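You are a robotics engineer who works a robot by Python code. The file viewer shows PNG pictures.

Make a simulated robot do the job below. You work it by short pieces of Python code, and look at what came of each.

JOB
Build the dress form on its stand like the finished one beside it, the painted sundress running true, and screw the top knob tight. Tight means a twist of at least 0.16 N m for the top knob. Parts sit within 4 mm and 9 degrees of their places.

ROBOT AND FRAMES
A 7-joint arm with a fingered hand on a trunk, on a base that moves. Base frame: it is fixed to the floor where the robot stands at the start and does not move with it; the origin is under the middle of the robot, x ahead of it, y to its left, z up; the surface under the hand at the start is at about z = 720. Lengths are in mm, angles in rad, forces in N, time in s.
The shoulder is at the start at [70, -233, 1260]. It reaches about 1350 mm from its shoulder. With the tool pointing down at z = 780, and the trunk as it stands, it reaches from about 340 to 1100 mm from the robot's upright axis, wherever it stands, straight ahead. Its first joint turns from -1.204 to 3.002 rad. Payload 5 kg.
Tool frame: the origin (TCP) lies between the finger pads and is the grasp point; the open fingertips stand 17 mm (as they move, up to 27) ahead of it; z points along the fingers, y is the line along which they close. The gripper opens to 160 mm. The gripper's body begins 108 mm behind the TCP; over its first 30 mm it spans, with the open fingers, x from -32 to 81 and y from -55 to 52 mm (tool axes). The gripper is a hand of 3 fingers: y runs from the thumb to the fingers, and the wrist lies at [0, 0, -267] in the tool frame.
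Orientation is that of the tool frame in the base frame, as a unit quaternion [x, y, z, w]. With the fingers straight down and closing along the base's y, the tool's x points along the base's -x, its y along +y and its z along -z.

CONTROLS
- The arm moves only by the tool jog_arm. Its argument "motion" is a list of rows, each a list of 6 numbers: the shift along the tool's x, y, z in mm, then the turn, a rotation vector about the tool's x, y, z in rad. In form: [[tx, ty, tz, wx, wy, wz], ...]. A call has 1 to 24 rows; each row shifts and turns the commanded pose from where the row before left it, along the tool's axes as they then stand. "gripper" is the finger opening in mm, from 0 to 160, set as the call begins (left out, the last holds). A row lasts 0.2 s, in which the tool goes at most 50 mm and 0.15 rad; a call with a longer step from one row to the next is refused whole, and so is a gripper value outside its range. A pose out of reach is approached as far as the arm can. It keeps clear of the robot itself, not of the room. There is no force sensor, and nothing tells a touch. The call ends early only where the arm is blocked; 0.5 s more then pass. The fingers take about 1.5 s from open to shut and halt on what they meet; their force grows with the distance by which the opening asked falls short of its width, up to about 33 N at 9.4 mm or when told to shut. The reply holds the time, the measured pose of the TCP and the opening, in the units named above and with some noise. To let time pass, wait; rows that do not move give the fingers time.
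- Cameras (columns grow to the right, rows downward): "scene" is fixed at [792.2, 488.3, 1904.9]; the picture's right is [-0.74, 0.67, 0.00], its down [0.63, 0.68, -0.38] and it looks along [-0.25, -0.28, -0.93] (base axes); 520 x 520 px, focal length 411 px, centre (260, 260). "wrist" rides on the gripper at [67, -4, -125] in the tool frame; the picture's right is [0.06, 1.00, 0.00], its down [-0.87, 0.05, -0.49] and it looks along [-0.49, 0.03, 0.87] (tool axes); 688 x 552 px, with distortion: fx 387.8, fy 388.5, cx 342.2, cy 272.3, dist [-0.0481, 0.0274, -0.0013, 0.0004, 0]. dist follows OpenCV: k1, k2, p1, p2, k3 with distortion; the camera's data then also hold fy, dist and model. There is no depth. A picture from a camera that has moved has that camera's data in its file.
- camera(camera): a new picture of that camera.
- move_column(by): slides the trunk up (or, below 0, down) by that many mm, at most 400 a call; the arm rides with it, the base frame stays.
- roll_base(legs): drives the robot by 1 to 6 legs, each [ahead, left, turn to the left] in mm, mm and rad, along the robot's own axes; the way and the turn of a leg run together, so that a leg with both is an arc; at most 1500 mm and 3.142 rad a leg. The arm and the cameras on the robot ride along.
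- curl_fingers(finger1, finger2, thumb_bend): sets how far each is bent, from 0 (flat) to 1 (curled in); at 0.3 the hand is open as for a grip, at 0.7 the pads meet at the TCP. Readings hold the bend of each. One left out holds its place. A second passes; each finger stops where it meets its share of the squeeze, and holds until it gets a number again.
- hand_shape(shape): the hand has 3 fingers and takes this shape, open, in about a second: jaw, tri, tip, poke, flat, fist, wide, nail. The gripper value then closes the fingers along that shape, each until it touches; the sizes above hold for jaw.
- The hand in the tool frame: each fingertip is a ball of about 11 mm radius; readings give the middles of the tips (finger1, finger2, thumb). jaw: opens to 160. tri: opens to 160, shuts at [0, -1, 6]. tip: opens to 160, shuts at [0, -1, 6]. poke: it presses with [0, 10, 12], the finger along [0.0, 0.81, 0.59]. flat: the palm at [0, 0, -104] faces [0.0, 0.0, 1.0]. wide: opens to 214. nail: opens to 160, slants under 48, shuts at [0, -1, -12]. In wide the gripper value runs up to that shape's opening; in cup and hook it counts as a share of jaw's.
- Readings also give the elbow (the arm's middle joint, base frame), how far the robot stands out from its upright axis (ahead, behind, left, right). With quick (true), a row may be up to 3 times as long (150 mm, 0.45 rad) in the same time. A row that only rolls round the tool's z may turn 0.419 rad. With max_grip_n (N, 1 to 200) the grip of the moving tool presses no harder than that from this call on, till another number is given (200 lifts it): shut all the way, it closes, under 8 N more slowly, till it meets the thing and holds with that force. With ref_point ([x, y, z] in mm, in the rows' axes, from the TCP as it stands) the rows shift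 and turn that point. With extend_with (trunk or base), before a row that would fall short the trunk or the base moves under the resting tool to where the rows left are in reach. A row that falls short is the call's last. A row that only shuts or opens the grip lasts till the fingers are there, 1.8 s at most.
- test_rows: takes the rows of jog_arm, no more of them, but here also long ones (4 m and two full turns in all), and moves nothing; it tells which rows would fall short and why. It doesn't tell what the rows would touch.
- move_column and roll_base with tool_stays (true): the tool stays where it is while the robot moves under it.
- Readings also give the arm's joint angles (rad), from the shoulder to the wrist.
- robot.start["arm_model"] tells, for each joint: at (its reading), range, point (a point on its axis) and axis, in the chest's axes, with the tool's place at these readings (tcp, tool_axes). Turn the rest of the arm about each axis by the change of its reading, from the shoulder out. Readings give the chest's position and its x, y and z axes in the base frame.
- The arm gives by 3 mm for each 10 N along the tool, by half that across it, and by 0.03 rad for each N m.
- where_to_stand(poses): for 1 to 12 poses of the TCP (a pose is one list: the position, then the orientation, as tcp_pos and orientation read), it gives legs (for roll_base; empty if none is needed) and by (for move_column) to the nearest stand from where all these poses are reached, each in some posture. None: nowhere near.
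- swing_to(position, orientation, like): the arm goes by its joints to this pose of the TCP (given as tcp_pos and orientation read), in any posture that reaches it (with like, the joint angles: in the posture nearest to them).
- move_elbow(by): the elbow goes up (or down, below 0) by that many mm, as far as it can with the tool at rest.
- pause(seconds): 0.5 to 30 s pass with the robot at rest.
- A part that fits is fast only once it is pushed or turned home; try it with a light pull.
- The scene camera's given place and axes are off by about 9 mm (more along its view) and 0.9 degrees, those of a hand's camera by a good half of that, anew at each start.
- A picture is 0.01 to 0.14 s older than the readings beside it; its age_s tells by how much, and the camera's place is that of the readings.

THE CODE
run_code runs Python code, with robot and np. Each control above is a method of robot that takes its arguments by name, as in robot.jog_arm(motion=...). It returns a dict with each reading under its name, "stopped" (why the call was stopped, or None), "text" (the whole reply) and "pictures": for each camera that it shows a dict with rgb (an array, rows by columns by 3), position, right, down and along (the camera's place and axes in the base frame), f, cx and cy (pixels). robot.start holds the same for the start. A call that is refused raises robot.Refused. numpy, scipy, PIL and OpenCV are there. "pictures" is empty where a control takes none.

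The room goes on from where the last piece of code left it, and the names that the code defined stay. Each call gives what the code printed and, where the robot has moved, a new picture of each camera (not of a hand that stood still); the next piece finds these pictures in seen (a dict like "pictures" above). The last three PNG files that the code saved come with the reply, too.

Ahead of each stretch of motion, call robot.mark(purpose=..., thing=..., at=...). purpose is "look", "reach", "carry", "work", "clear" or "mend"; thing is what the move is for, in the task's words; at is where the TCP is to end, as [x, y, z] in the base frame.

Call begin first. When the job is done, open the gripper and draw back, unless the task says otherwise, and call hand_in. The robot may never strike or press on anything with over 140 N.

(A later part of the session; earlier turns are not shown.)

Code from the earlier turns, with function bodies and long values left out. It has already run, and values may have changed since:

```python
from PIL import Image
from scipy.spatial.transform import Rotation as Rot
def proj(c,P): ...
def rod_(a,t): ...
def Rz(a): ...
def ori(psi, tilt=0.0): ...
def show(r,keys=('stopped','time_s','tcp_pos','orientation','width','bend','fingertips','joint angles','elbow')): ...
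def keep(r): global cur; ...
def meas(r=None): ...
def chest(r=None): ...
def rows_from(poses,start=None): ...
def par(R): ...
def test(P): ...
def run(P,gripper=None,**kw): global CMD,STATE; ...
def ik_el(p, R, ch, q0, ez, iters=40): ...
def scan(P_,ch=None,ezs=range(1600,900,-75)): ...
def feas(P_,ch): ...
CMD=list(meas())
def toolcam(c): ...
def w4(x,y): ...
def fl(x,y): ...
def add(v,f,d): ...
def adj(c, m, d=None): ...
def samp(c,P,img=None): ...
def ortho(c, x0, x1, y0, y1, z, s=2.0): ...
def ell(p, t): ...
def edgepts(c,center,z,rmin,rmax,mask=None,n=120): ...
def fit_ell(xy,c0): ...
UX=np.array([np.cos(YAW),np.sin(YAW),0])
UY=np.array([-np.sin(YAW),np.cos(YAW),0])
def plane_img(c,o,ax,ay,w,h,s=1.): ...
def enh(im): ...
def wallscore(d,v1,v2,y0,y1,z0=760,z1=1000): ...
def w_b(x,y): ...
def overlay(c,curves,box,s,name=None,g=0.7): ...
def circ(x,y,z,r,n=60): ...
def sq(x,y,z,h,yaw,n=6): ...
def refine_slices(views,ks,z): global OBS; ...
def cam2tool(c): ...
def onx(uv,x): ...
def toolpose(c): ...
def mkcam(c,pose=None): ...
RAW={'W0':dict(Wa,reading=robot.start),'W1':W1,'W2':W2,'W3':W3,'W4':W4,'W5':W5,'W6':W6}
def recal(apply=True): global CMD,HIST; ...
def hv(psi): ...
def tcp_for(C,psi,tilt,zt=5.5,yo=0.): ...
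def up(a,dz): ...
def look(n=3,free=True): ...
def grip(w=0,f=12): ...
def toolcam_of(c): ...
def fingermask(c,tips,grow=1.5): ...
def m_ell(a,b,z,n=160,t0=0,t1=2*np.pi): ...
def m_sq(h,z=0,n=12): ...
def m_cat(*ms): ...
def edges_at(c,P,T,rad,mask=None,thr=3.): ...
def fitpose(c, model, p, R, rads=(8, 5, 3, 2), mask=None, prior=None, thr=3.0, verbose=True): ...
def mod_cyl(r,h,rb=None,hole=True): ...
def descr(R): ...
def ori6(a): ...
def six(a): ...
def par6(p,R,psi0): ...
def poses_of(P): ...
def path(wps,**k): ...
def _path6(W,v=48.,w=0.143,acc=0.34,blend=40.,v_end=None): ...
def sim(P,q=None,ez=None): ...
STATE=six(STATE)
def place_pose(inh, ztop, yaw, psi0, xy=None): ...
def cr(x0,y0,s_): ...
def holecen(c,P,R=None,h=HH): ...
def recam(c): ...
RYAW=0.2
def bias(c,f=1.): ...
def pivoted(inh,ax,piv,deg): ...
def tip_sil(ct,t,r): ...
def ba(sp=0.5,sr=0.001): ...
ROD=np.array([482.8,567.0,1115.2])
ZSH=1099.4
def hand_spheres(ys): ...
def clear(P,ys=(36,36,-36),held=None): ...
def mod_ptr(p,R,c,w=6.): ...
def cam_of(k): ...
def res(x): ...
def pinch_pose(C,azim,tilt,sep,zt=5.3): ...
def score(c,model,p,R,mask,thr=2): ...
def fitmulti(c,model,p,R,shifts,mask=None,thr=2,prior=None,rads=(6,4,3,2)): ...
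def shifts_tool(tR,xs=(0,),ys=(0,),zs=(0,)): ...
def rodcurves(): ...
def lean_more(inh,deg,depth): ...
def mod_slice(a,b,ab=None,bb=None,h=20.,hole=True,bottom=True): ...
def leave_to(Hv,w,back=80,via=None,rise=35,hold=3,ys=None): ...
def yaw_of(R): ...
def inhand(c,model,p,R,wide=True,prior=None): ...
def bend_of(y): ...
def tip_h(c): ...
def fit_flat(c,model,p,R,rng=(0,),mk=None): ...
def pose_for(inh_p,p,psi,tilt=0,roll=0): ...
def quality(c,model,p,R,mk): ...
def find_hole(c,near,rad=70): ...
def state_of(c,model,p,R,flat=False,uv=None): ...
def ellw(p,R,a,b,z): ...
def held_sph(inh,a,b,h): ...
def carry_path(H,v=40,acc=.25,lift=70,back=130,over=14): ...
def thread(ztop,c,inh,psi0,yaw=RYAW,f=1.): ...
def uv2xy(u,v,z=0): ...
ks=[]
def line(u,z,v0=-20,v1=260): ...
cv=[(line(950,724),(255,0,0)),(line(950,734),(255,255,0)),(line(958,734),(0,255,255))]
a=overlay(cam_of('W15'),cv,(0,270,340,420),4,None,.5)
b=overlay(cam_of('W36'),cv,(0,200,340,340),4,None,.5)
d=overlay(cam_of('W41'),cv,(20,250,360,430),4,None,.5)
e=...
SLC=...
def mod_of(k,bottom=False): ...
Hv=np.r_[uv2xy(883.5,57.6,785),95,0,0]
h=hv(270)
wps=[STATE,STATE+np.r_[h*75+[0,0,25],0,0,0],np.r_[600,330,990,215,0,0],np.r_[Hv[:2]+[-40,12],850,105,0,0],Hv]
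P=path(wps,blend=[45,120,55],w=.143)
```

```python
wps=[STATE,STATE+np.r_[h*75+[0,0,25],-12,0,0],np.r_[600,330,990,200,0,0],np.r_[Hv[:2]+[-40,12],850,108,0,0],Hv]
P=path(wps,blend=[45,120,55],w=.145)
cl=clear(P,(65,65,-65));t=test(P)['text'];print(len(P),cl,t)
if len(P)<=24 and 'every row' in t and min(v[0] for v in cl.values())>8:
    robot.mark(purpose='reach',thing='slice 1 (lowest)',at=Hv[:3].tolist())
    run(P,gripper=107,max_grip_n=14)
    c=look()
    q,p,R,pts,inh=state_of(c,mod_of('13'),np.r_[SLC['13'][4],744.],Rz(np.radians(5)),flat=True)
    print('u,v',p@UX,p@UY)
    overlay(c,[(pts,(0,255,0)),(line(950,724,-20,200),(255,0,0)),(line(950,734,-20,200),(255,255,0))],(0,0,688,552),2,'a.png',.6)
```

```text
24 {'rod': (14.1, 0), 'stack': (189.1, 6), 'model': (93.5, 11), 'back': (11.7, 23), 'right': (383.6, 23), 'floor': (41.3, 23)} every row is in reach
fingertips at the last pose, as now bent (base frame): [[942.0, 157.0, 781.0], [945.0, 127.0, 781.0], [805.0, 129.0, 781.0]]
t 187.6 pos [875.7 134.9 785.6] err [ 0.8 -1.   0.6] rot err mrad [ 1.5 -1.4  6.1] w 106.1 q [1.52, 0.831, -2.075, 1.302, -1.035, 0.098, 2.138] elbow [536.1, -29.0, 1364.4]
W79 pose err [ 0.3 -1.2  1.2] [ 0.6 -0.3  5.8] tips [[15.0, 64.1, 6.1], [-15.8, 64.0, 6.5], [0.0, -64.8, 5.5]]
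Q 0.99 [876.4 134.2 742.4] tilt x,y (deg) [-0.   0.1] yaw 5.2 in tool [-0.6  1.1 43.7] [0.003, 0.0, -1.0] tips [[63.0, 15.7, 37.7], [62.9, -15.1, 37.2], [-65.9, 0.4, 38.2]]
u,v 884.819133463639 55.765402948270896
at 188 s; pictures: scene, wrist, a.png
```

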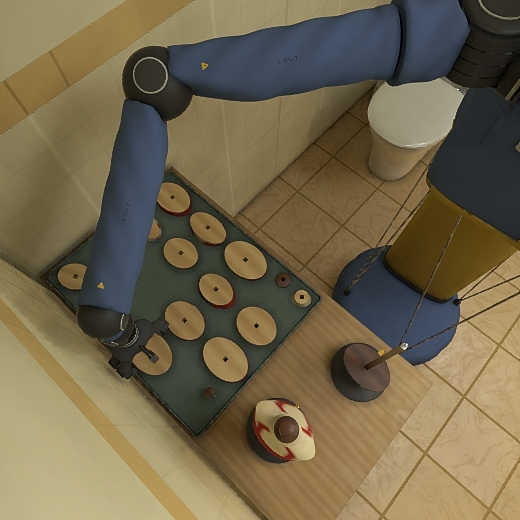

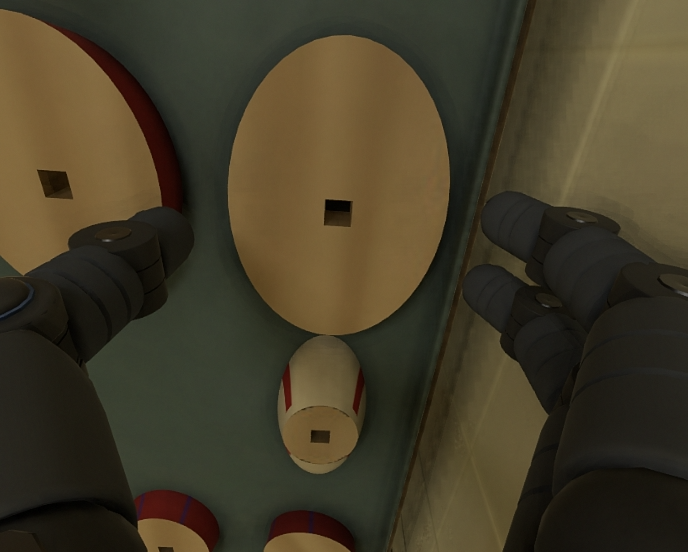

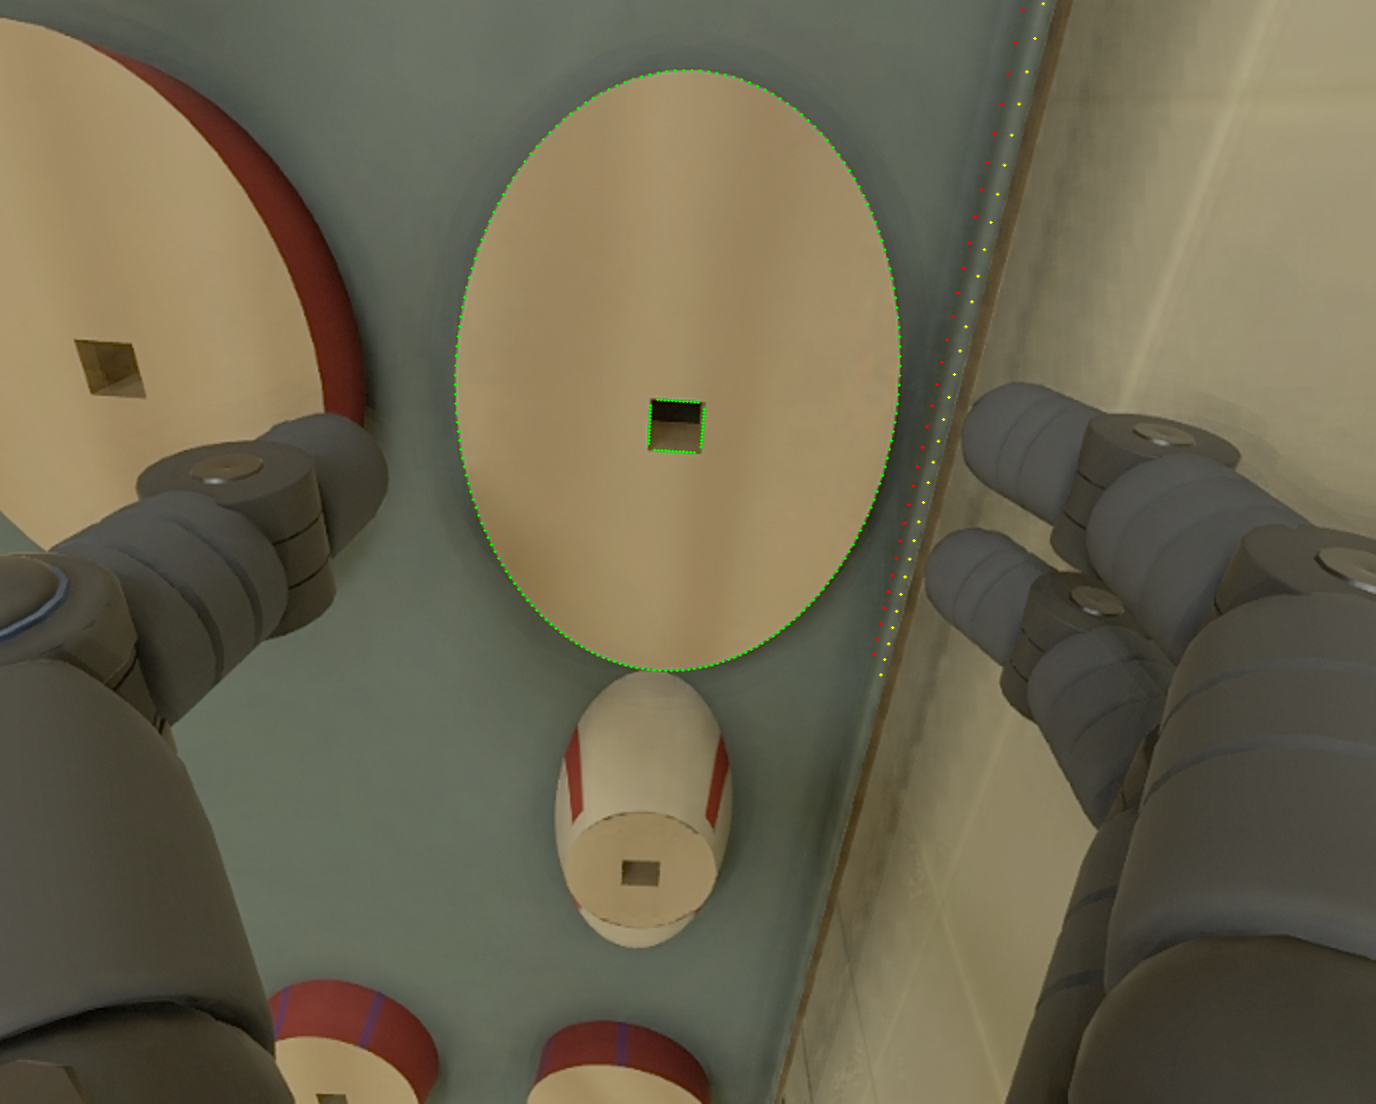

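```python
S13=(p,R)
b=CMD[0]-c['tool'][0]
def at(u,v,z,psi=95.2): return np.r_[uv2xy(u,v,z)+b,psi,0,0]
v0=p@UY
wps=[STATE,at(884.3,v0,753),at(867.8,v0,753),at(872.1,v0,746.5),at(872.1,v0,743.9)]
P=np.array([wps[0]+(wps[1]-wps[0])*f for f in(.3,.65,.92)]+[wps[1]+(wps[2]-wps[1])*f for f in(.03,.3,.6,.88,1.,1.)]+[wps[2]+(wps[3]-wps[2])*[.8,.8,.3,0,0,0],wps[3],wps[4]])
robot.mark(purpose='reach',thing='slice 1 (lowest)',at=wps[-1][:3].tolist())
run(P)
c=look(free=False)
q,p,R,pts,inh=state_of(c,mod_of('13'),np.r_[uv2xy(873.3,v0,742.6)],R,flat=True)
print('u,v',p@UX,p@UY,c['tool'][0]@UX,c['tool'][0][2])
```

```text
t 190.3 pos [863.2 134.2 743.5] err [-0.2 -0.1  0.8] rot err mrad [ 1.5 -1.3  2.7] w 106.9 q [1.454, 0.826, -2.058, 1.283, -0.995, 0.073, 2.128] elbow [537.0, -27.9, 1339.8]
W80 pose err [ 0.6 -0.4  1.7] [0.7 0.1 1.5] tips [[15.0, 64.1, 6.1], [-15.8, 64.0, 6.5], [0.0, -64.8, 5.5]]
Q 0.97 [864.3 134.5 743.2] tilt x,y (deg) [0.  0.2] yaw 4.3 in tool [0.6 0.4 1.3] [0.004, 0.001, -1.0] tips [[63.5, 15.5, -4.7], [63.9, -15.3, -5.2], [-65.2, -1.7, -4.3]]
u,v 872.8152986896084 57.159122971373876 872.4335254405381 744.4451241681606
at 190 s; pictures: scene, wrist
```

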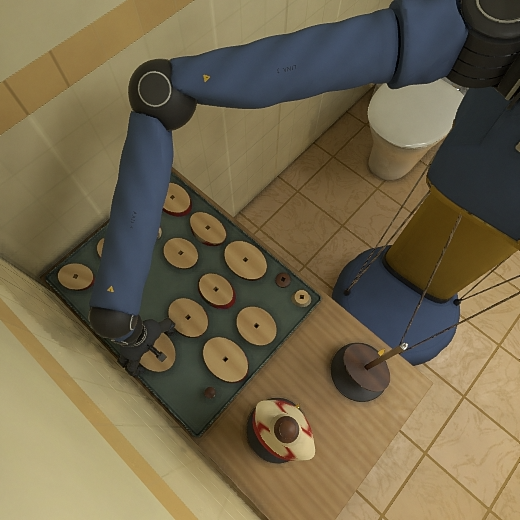

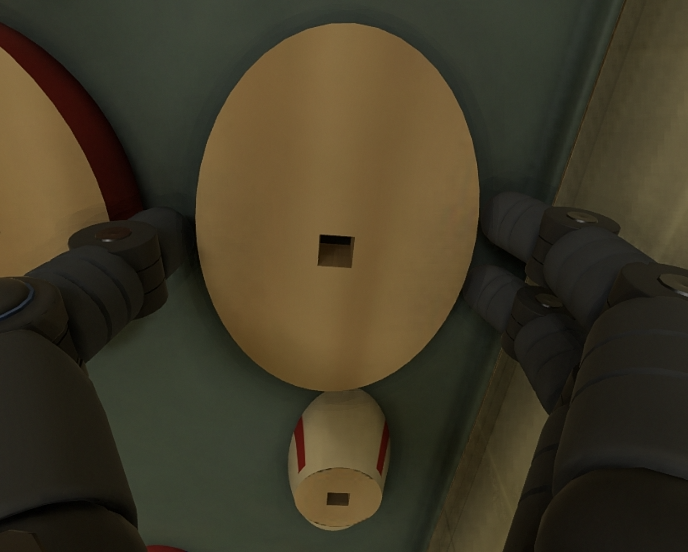

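```python
grip(84,14)
robot.mark(purpose='carry',thing='slice 1 (lowest)',at=[864.0,134.5,775.0])
run(np.array([up(STATE,d) for d in(2,6,13,22,30)]))
c=look(free=False);tp,tR=c['tool']
q,p,R,pts,inh=state_of(c,mod_of('13'),tp+tR@inh[0],R)
```

```text
t 191.4 w 93.9 tips [[14.9, 56.4, 6.5], [-15.5, 56.3, 6.6], [-0.8, -60.7, 5.0]] bend [0.47, 0.48, 0.46] None
t 192.8 pos [863.5 134.  774.2] err [ 0.1 -0.3  1.5] rot err mrad [0.  0.  1.2] w 90.8 q [1.487, 0.848, -2.042, 1.321, -1.037, 0.066, 2.135] elbow [531.6, -34.5, 1354.0]
W81 pose err [ 0.6 -0.6  1.4] [ 0.4 -0.6  0.7] tips [[15.1, 55.1, 5.7], [-15.4, 54.0, 5.8], [-0.2, -59.7, 4.3]]
Q 0.95 [862.4 134.2 773.5] tilt x,y (deg) [0.4 0.2] yaw 4.2 in tool [ 0.7 -1.6  0.6] [0.004, 0.007, -1.0] tips [[56.4, 15.5, -4.6], [55.9, -15.1, -4.8], [-58.1, -1.9, -4.1]]
at 193 s; pictures: scene, wrist
```

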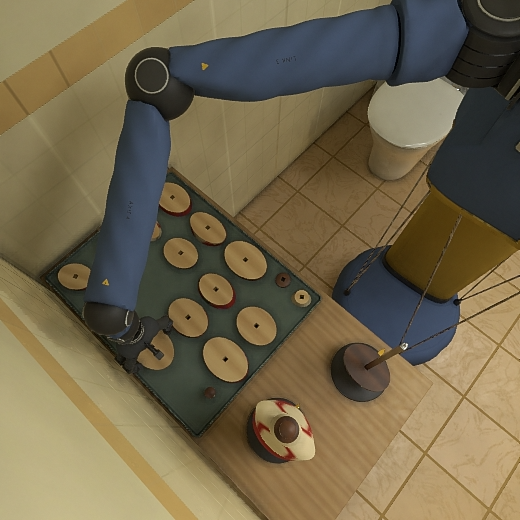

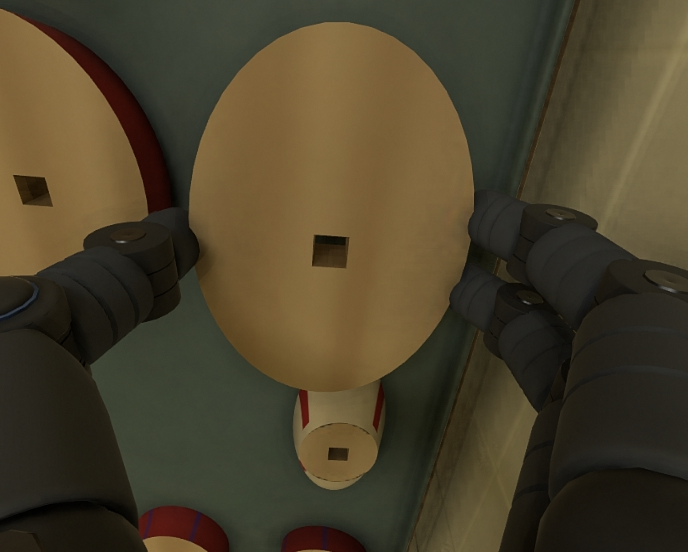

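```python
INH=inh
def carry_to_rod(inh,k,yaw,psi0,h=20,gap=8,lift=45,v=46,ys=None,via=None):
    a,b=SLC[k][:2] if k in SLC else k
    H=place_pose(inh,ROD[2]+h+gap,yaw,psi0)
    d=STATE[:2]-H[:2];d/=np.linalg.norm(d);d=d+np.array([0,-1.2]);d/=np.linalg.norm(d)
    W2=H.copy();W2[:2]+=d*135;W2[2]+=12
    dp=STATE[3:]-H[3:];W2[3:]=H[3:]+dp*.16
    W1=up(STATE,lift);W1[3:]=STATE[3:]-dp*.03
    W1[:2]+=(W2[:2]-STATE[:2])*.04
    for vv,ww in((v,.13),(v+3,.14),(49,.148)):
        P=path([STATE,W1]+(via or [])+[W2,H],v=vv,w=ww,acc=.3,blend=[lift*.8]+[120]*len(via or [])+[110],v_end=.25)
        if len(P)<=24:break
    y=[t[1] for t in cur['fingertips']]
    cl=clear(P,y,held_sph(inh,a,b,h));t=test(P)['text'];print(len(P),cl,t[:200])
    return H,P,('every row' in t),cl
H,P,ok,cl=carry_to_rod(INH,'13',RYAW+180,270);print(H)
```

```text
24 {'rod': (10.2, 21), 'stack': (255.3, 11), 'model': (69.5, 14), 'back': (32.0, 0), 'right': (364.2, 0), 'floor': (41.0, 0)} every row is in reach
fingertips at the last pose, as now bent (base frame): [[425.0, 551.0, 1138.0], [426.0, 581.0, 1138.0], [540.0, 568.0, 1139.0]]
[ 481.2  567.6 1143.8  271.2   -0.2   -0.4]
at 193 s; pictures: scene, wrist
```

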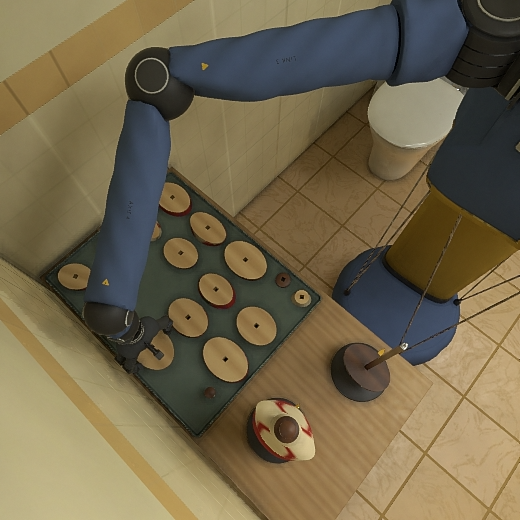

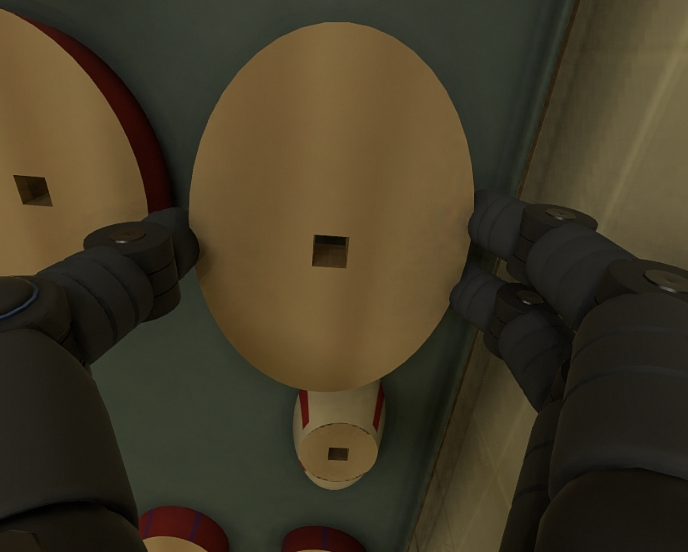

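```python
def seeheld(k,inh,n=4,free=True,model=None):
    global c
    c=look(n=n,free=free);tp,tR=c['tool'];m=model or mod_of(k)
    mk=fingermask(c,cur['fingertips'],0)
    p,R,pts=fitpose(c,m,tp+tR@inh[0],tR@inh[1],rads=(8,5,3,2),mask=mk,thr=2,prior=[5,5,3,.05,.05,.1],verbose=False);q=quality(c,m,p,R,mk)
    if q<.8: q,p,R,pts,_=state_of(c,m,tp+tR@inh[0],tR@inh[1])
    new=(tR.T@(p-tp),tR.T@R)
    print('Q %.2f'%q,'rel rod',(p-ROD).round(1),'top',p[2].round(1),descr(R),'in tool',new[0].round(1),'slip',(new[0]-inh[0]).round(1),np.degrees(Rot.from_matrix(new[1]@inh[1].T).as_rotvec()).round(1),'w',cur['width'])
    return q,p,R,pts,new
robot.mark(purpose='carry',thing='slice 1 (lowest)',at=H[:3].tolist())
run(P)
q,p,R,pts,inh=seeheld('13',INH)
overlay(c,[(pts,(0,255,0))]+rodcurves(),(170,120,510,420),4,'a.png',.6)
```

```text
t 198.1 pos [ 481.2  566.4 1143.9] err [-0.  -1.2  0.1] rot err mrad [-1.7 -4.4  4.3] w 90.7 q [2.094, 0.414, -1.873, 2.354, -1.183, 0.286, 0.475] elbow [567.5, 175.8, 1649.6]
W82 pose err [-0.6 -0.9  0.4] [-1.6 -4.   4. ] tips [[15.1, 55.1, 5.7], [-15.4, 54.0, 5.8], [-0.2, -59.7, 4.3]]
Q 0.91 rel rod [-0.7 -0.8 28.8] top 1144.0 tilt x,y (deg) [-0.3  0. ] yaw -179.6 in tool [ 0.6 -1.5  0.3] slip [-0.   0.1 -0.3] [ 0.1 -0.1  0. ] w 90.7
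at 198 s; pictures: scene, wrist, a.png
```

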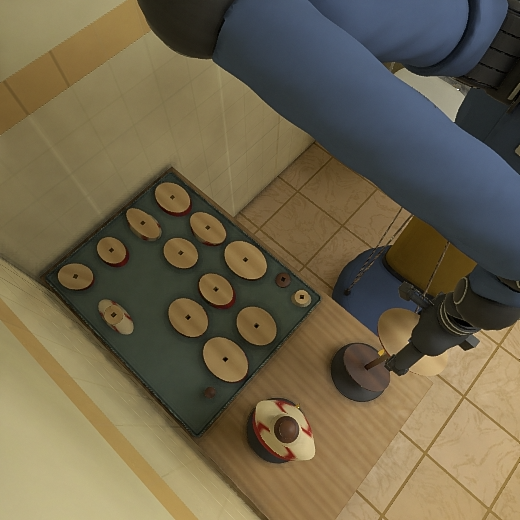

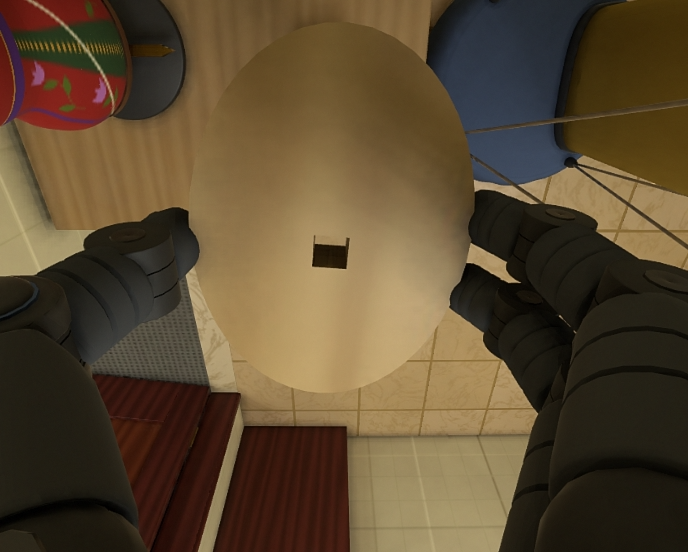

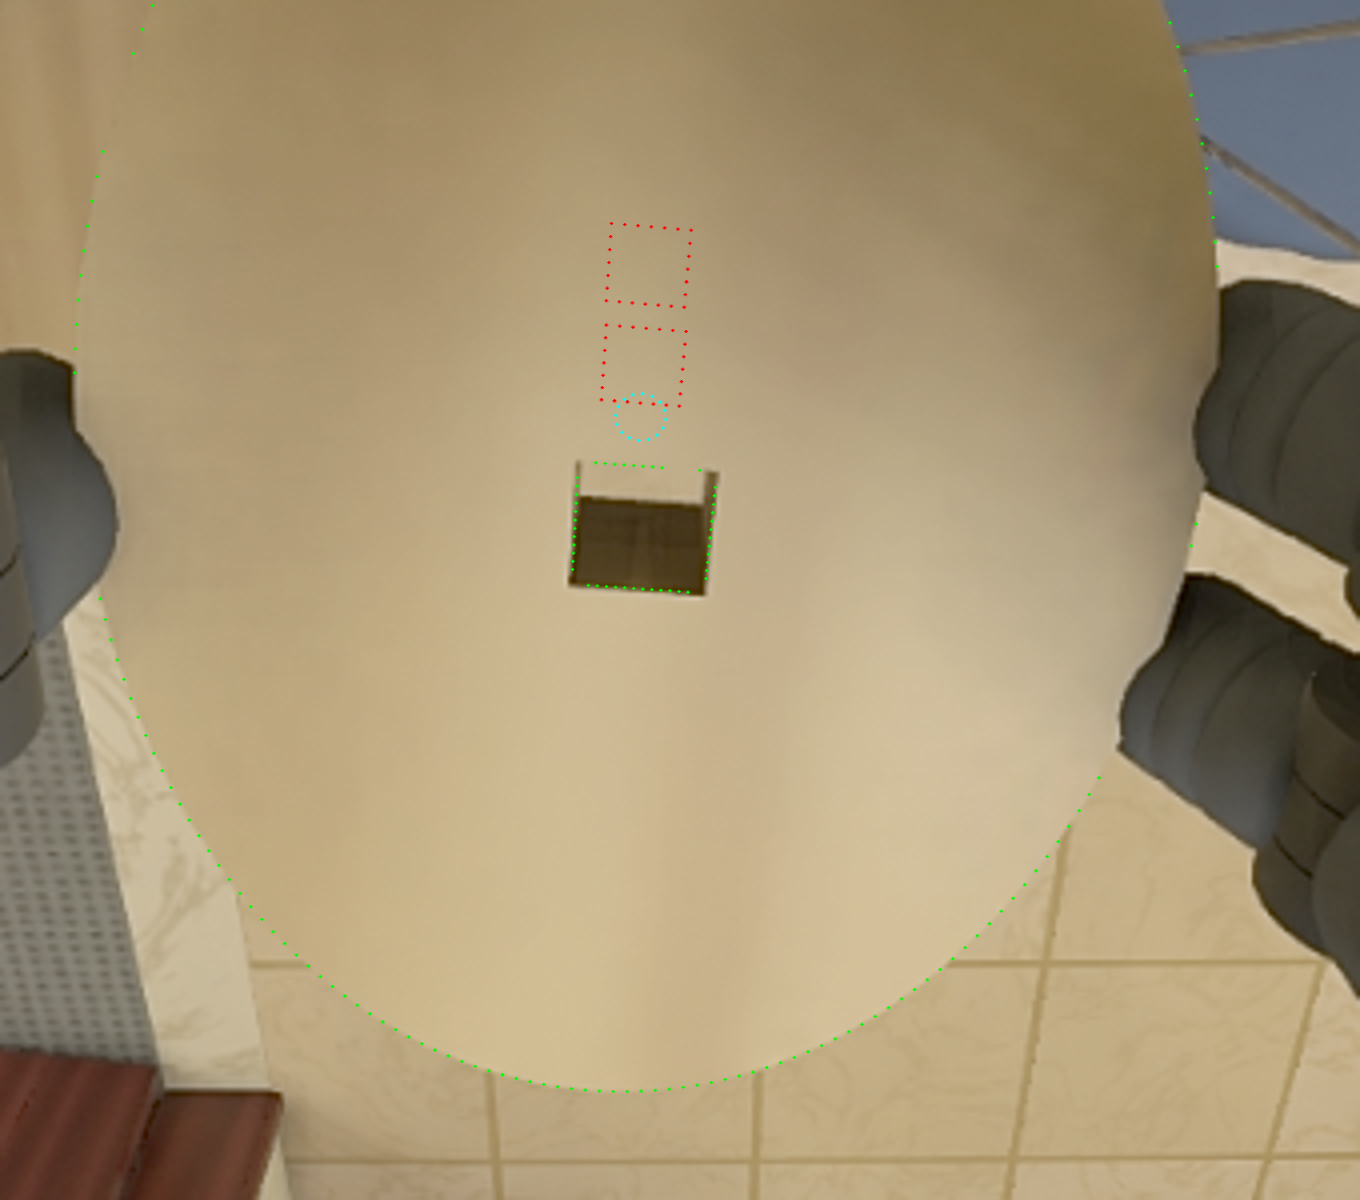

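```python
RXY=np.array([483.1,566.2]);INH=inh
def thread_down(inh,yaw,psi0,h,zend,b=None,fast=20):
    b=np.r_[.7*(CMD[0]-c['tool'][0])[:2]+.3*np.array([.5,.9]),0,0,0,0] if b is None else b
    G=place_pose(inh,ZSH+h+2,yaw,psi0,xy=RXY)+b
    d=STATE[2]-G[2];rows=[]
    for f,g in((.6,.2),(1,.48),(1,.76),(1,.93)):
        a=STATE+(G-STATE)*f;a[2]=STATE[2]-d*g;rows.append(a)
    z=ZSH+h+2
    for s in(1.5,3,4.5,8,13,17,20,20,20,20,20,20,20):
        if z<=zend+1e-6:break
        z=max(z-min(s,fast,max(6,(z-zend)*.65)),zend);rows.append(up(G,z-(ZSH+h+2)))
    return np.array(rows),b
P,BI=thread_down(INH,RYAW+180,270,20,1078);print(P[:,2].round(1),P[-1],BI)
run(P)
q,p,R,pts,inh=seeheld('13',INH,free=False)
```

```text
[1139.4 1133.2 1127.  1123.2 1120.2 1117.2 1112.7 1104.7 1091.7 1083.  1078.3] [ 482.2  567.7 1078.3  271.3   -0.3   -0.5] [0.6 0.9 0.  0.  0.  0. ]
t 200.6 pos [ 481.6  566.7 1079.4] err [-0.6 -1.   1.1] rot err mrad [-0.6 -2.7  0.8] w 90.4 q [2.0, 0.391, -1.934, 2.349, -1.166, 0.155, 0.469] elbow [591.6, 193.7, 1603.0]
W83 pose err [-0.5 -0.6  0.9] [-0.1 -2.1  1.4] tips [[15.1, 55.1, 5.7], [-15.4, 54.0, 5.8], [-0.2, -59.7, 4.3]]
Q 0.83 rel rod [  0.2  -0.4 -36.2] top 1079.0 tilt x,y (deg) [-1.  -0.3] yaw -179.3 in tool [ 0.5 -1.3  0.1] slip [-0.2  0.2 -0.1] [ 0.9 -0.2 -0.4] w 90.4
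at 201 s; pictures: scene, wrist
```

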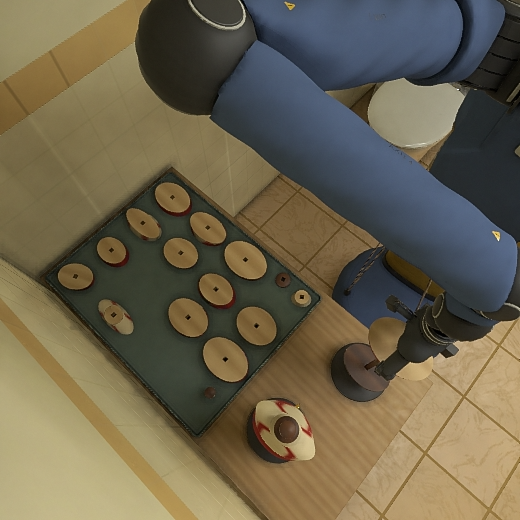

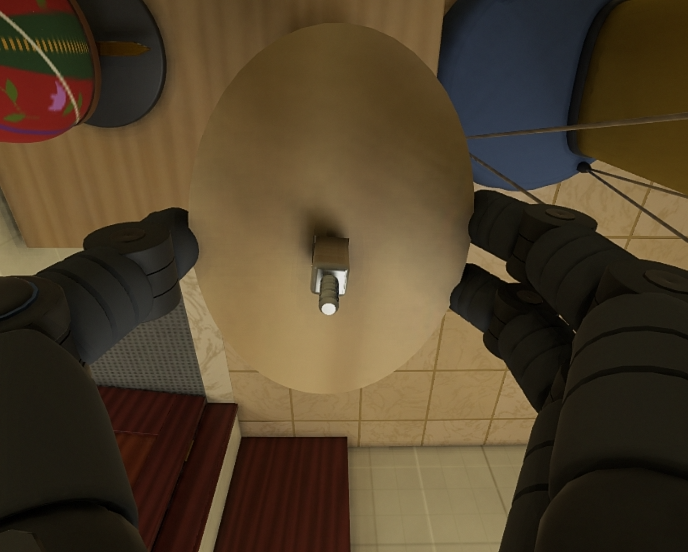

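```python
r=keep(robot.curl_fingers(finger2=bend_of(66)));print(r['time_s'],r['fingertips'],r['bend'])
q,p,R,pts,inh=seeheld('13',INH,free=False)
def lean_inh(inh,deg):
    t1,t2,t3=map(np.array,cur['fingertips']);ax=(t1-t3)/np.linalg.norm(t1-t3)
    a=pivoted(inh,ax,t1,deg);b=pivoted(inh,ax,t1,-deg)
    return a if a[1][0,2]<b[1][0,2] else b
def lean_down(inh,yaw,ztop0,ztop1,b,deg=26,drop=42,psi0=270):
    rows=[];n=6
    fs=[.08,.24,.44,.64,.84,1.]
    zs=[ztop0-drop*f for f in(.06,.18,.34,.52,.74,1.)]
    for f,z in zip(fs,zs): rows.append(place_pose(lean_inh(inh,deg*f),max(z,ztop1),yaw,psi0,xy=RXY)+b)
    return np.array(rows),lean_inh(inh,deg)
INH0=(inh[0],INH[1])
PL1,INL=lean_down(INH0,RYAW+180,p[2],830,BI)
Gd=place_pose(INL,830,RYAW+180,270,xy=RXY)+BI
Pall=np.vstack([PL1,path([PL1[-1],Gd],v=30,acc=.6,v_end=.25)])
print(STATE);print(Pall.round(1));print(clear(Pall,[t[1] for t in cur['fingertips']]),test(Pall)['text'])
```

```text
201.6 [[15.6, 55.8, 5.2], [-15.5, 67.0, 6.2], [0.4, -58.9, 5.3]] [0.47, 0.42, 0.46]
W84 pose err [ 0.9 -0.6  1.2] [-0.1 -7.4  1.6] tips [[15.6, 55.8, 5.2], [-15.5, 67.0, 6.2], [0.4, -58.9, 5.3]]
Q 0.87 rel rod [  0.1  -0.3 -35.7] top 1079.5 tilt x,y (deg) [-0.9 -0.3] yaw -179.4 in tool [0.4 0.2 0.1] slip [-0.2  1.7 -0.2] [ 0.5 -0.3 -0.3] w 100.7
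[ 482.2  567.7 1078.3  271.3   -0.3   -0.5]
[[ 483.9  567.3 1077.3  271.3    1.8   -0.8]
 [ 484.   566.9 1072.8  271.3    5.9   -1.3]
 [ 484.1  566.3 1066.8  271.4   11.1   -2. ]
 [ 484.2  565.7 1059.8  271.5   16.2   -2.6]
 [ 484.3  565.  1051.1  271.8   21.4   -3.3]
 [ 484.4  564.4 1040.6  272.    25.5   -3.8]
 [ 484.4  564.4 1023.1  272.    25.5   -3.8]
 [ 484.4  564.4  993.8  272.    25.5   -3.8]
 [ 484.4  564.4  964.6  272.    25.5   -3.8]
 [ 484.4  564.4  935.4  272.    25.5   -3.8]
 [ 484.4  564.4  906.2  272.    25.5   -3.8]
 [ 484.4  564.4  877.   272.    25.5   -3.8]
 [ 484.4  564.4  855.   272.    25.5   -3.8]
 [ 484.4  564.4  840.4  272.    25.5   -3.8]
 [ 484.4  564.4  833.1  272.    25.5   -3.8]]
{'rod': (12.3, 6), 'stack': (0.9, 14), 'model': (111.5, 6), 'back': (365.2, 5), 'right': (729.4, 14), 'floor': (86.7, 14)} every row is in reach
fingertips at the last pose, as now bent (base frame): [[427.0, 550.0, 825.0], [416.0, 577.0, 839.0], [542.0, 567.0, 825.0]]
at 202 s; pictures: scene, wrist
```

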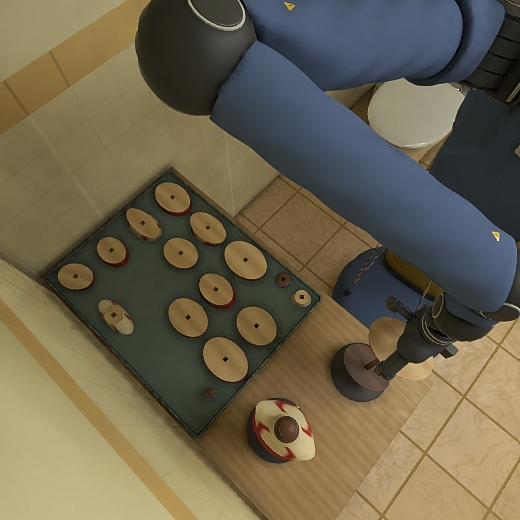

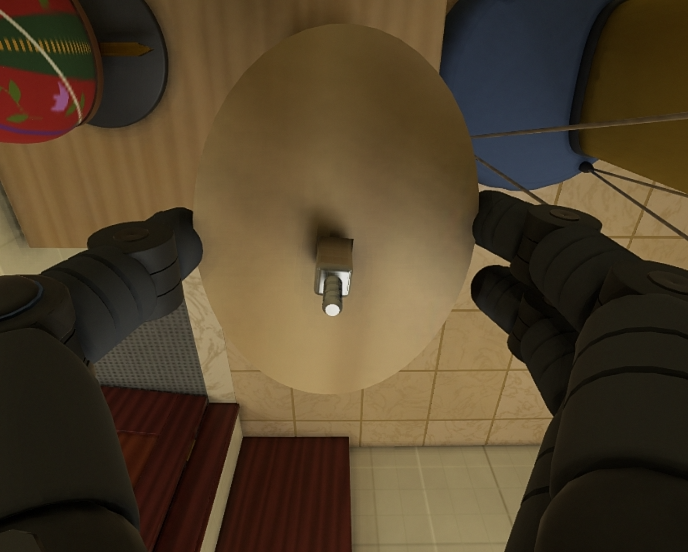

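```python
run(PL1)
q,p,R,pts,inh=seeheld('13',INL,free=False)
print(cur['fingertips'])
overlay(c,[(pts,(0,255,0))],(0,0,688,552),2,'a.png',.6)
```

```text
t 203.2 pos [ 484.9  563.  1041.9] err [ 0.5 -1.4  1.3] rot err mrad [-7.6 -4.1 -1.2] w 98.4 q [1.808, 0.75, -1.944, 2.407, -0.862, -0.051, 0.157] elbow [554.6, 10.1, 1488.3]
W85 pose err [ 0.  -1.3  1.3] [-7.  -3.2 -1. ] tips [[15.6, 55.8, 5.2], [-15.5, 67.0, 6.2], [0.1, -56.5, 5.9]]
Q 0.74 [ 482.7  567.4 1044.2] tilt x,y (deg) [-1.1 -0.1] yaw -176.6 in tool [-4.9  1.7 -0.1] [-0.421, 0.082, -0.903] tips [[55.4, 14.9, -9.0], [64.8, -14.0, 4.1], [-57.3, 3.5, -12.3]]
Q 0.74 rel rod [ -0.1   0.4 -71. ] top 1044.2 tilt x,y (deg) [-1.1 -0.1] yaw -176.6 in tool [-4.9  1.7 -0.1] slip [-3.8  1.3 -4.1] [-0.6 -0.3 -3.3] w 98.4
[[15.6, 55.8, 5.2], [-15.5, 67.0, 6.2], [0.1, -56.5, 5.9]]
at 203 s; pictures: scene, wrist, a.png
```

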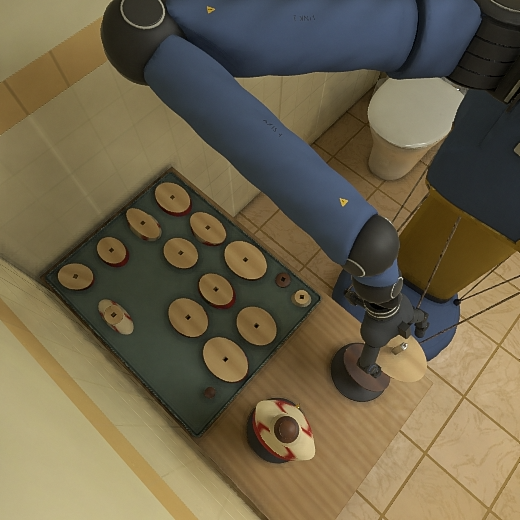

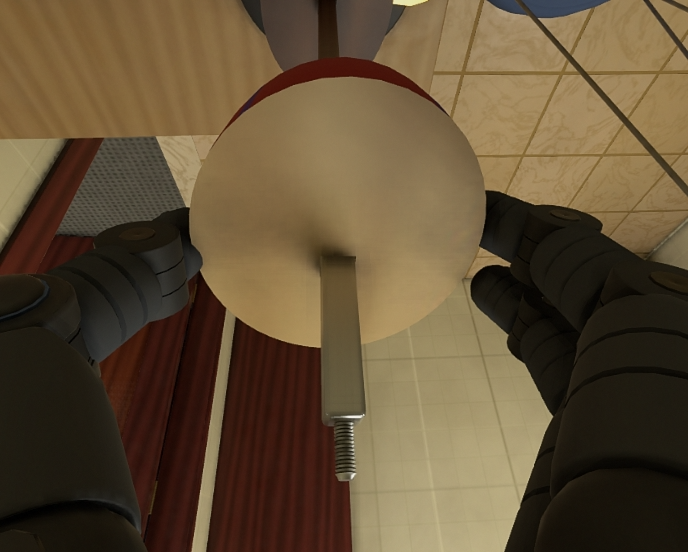

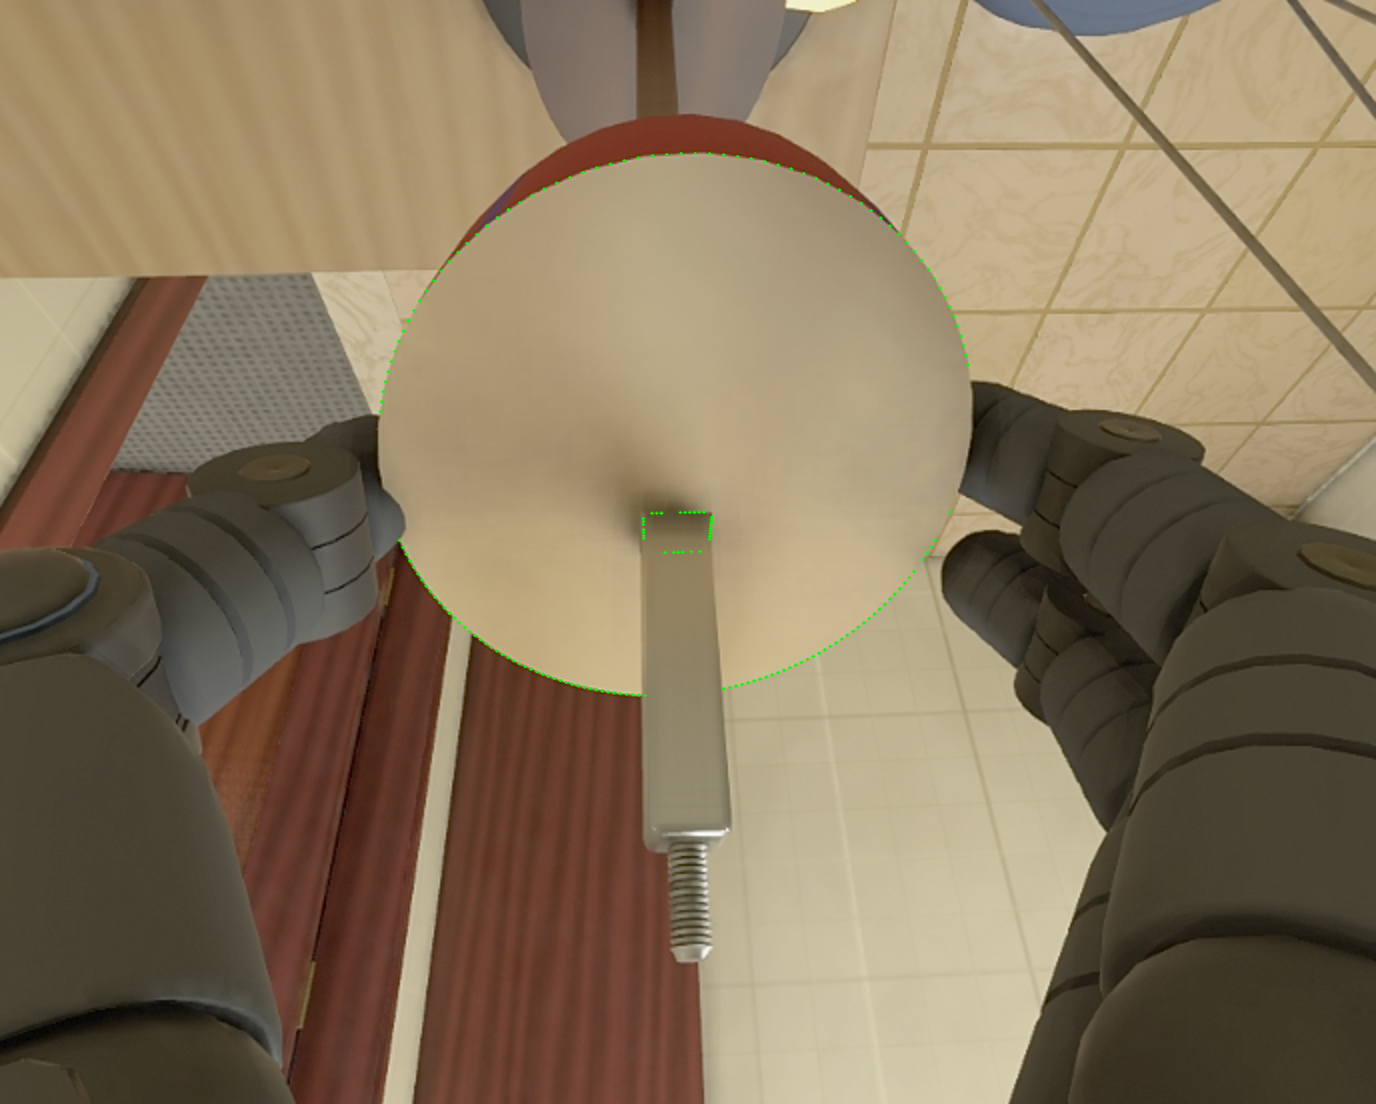

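```python
INL=inh
Gd=place_pose(INL,829.5,RYAW+180,270,xy=RXY)+[.3,1.,-.8,0,0,0]
A=Gd.copy();A[2]=STATE[2]-25
P=path([STATE,A,Gd],v=32,acc=.3,v_end=.2,blend=10)
print(Gd,len(P),clear(P,[t[1] for t in cur['fingertips']]))
robot.mark(purpose='carry',thing='slice 1 (lowest)',at=Gd[:3].tolist())
run(P)
q,p,R,pts,inh=seeheld('13',INL,free=False,model=mod_slice(71.4,50.75,hole=False))
```

```text
[484.8 562.8 826.4 268.7  25.   -4.7] 10 {'rod': (13.5, 9), 'stack': (-6.5, 9), 'model': (111.6, 2), 'back': (365.8, 0), 'right': (729.0, 1), 'floor': (79.3, 9)}
t 205.6 pos [484.6 560.9 827. ] err [-0.2 -1.9  0.6] rot err mrad [-0.7  0.9  1.6] w 97.5 q [1.468, 0.712, -2.084, 2.215, -0.674, -0.305, -0.112] elbow [568.8, 25.9, 1330.0]
W86 pose err [-0.2 -1.5  0.6] [-0.   0.4  1.3] tips [[15.6, 55.8, 5.2], [-15.5, 67.0, 6.2], [0.1, -56.5, 5.9]]
Q 0.89 rel rod [   0.3   -0.1 -285. ] top 830.2 tilt x,y (deg) [ 0.  -0.1] yaw -180.0 in tool [-6.4  1.9 -0.4] slip [-1.5  0.2 -0.3] [ 0.1 -0.1  0.2] w 97.5
at 206 s; pictures: scene, wrist
```

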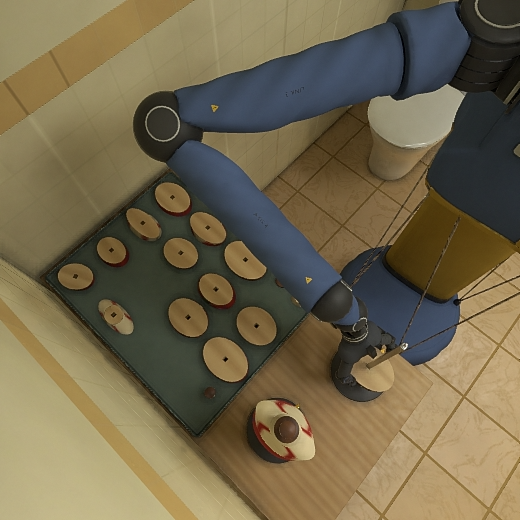

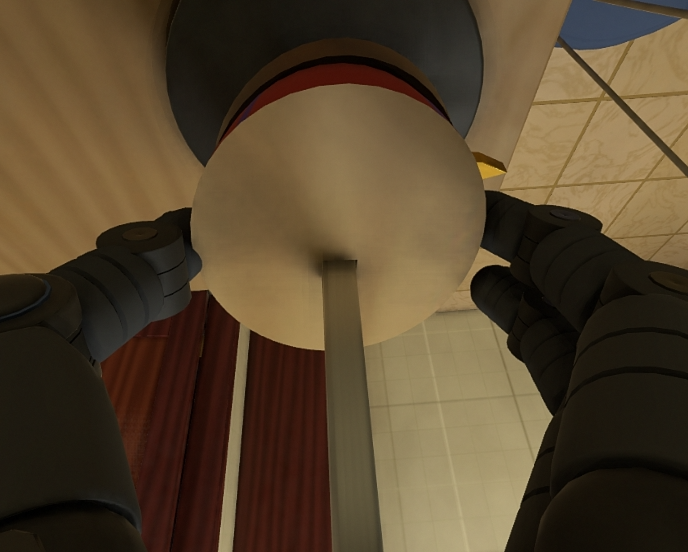

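```python
def zoomstack(c,curves=(),box=(200,15,490,160),s=4): return overlay(c,list(curves),box,s,None,.45)
cv=[(ellw(np.r_[RXY,810.],Rz(0),68,48,0),(0,255,255)),(ellw(np.r_[RXY,810.],Rz(0),68,48,-10),(255,255,0))]
im1=zoomstack(c,cv)
robot.mark(purpose='clear',thing='slice 1 (lowest)',at=STATE[:3].tolist())
r=keep(robot.jog_arm(motion=[[0]*6]*3,gripper=116.));print(r['time_s'],r['width'],r['fingertips'])
q,p,R,pts,inh=seeheld('13',inh,free=False,model=mod_slice(71.4,50.75,hole=False))
Image.fromarray(np.vstack([im1,zoomstack(c,cv)])).save('a.png')
```

```text
207.1 116.0 [[14.8, 68.5, 6.4], [-14.7, 68.9, 5.9], [0.5, -69.7, 5.1]]
W87 pose err [-0.9 -0.7  1.6] [-0.9  1.3  2.3] tips [[14.8, 68.5, 6.4], [-14.7, 68.9, 5.9], [0.5, -69.7, 5.1]]
Q 0.88 rel rod [   0.3    0.5 -285.4] top 829.8 tilt x,y (deg) [-0.2 -0.1] yaw -179.9 in tool [-5.6  1.   0.8] slip [ 0.8 -0.9  1.1] [ 0.3 -0.  -0.1] w 116.0
at 207 s; pictures: scene, wrist, a.png
```

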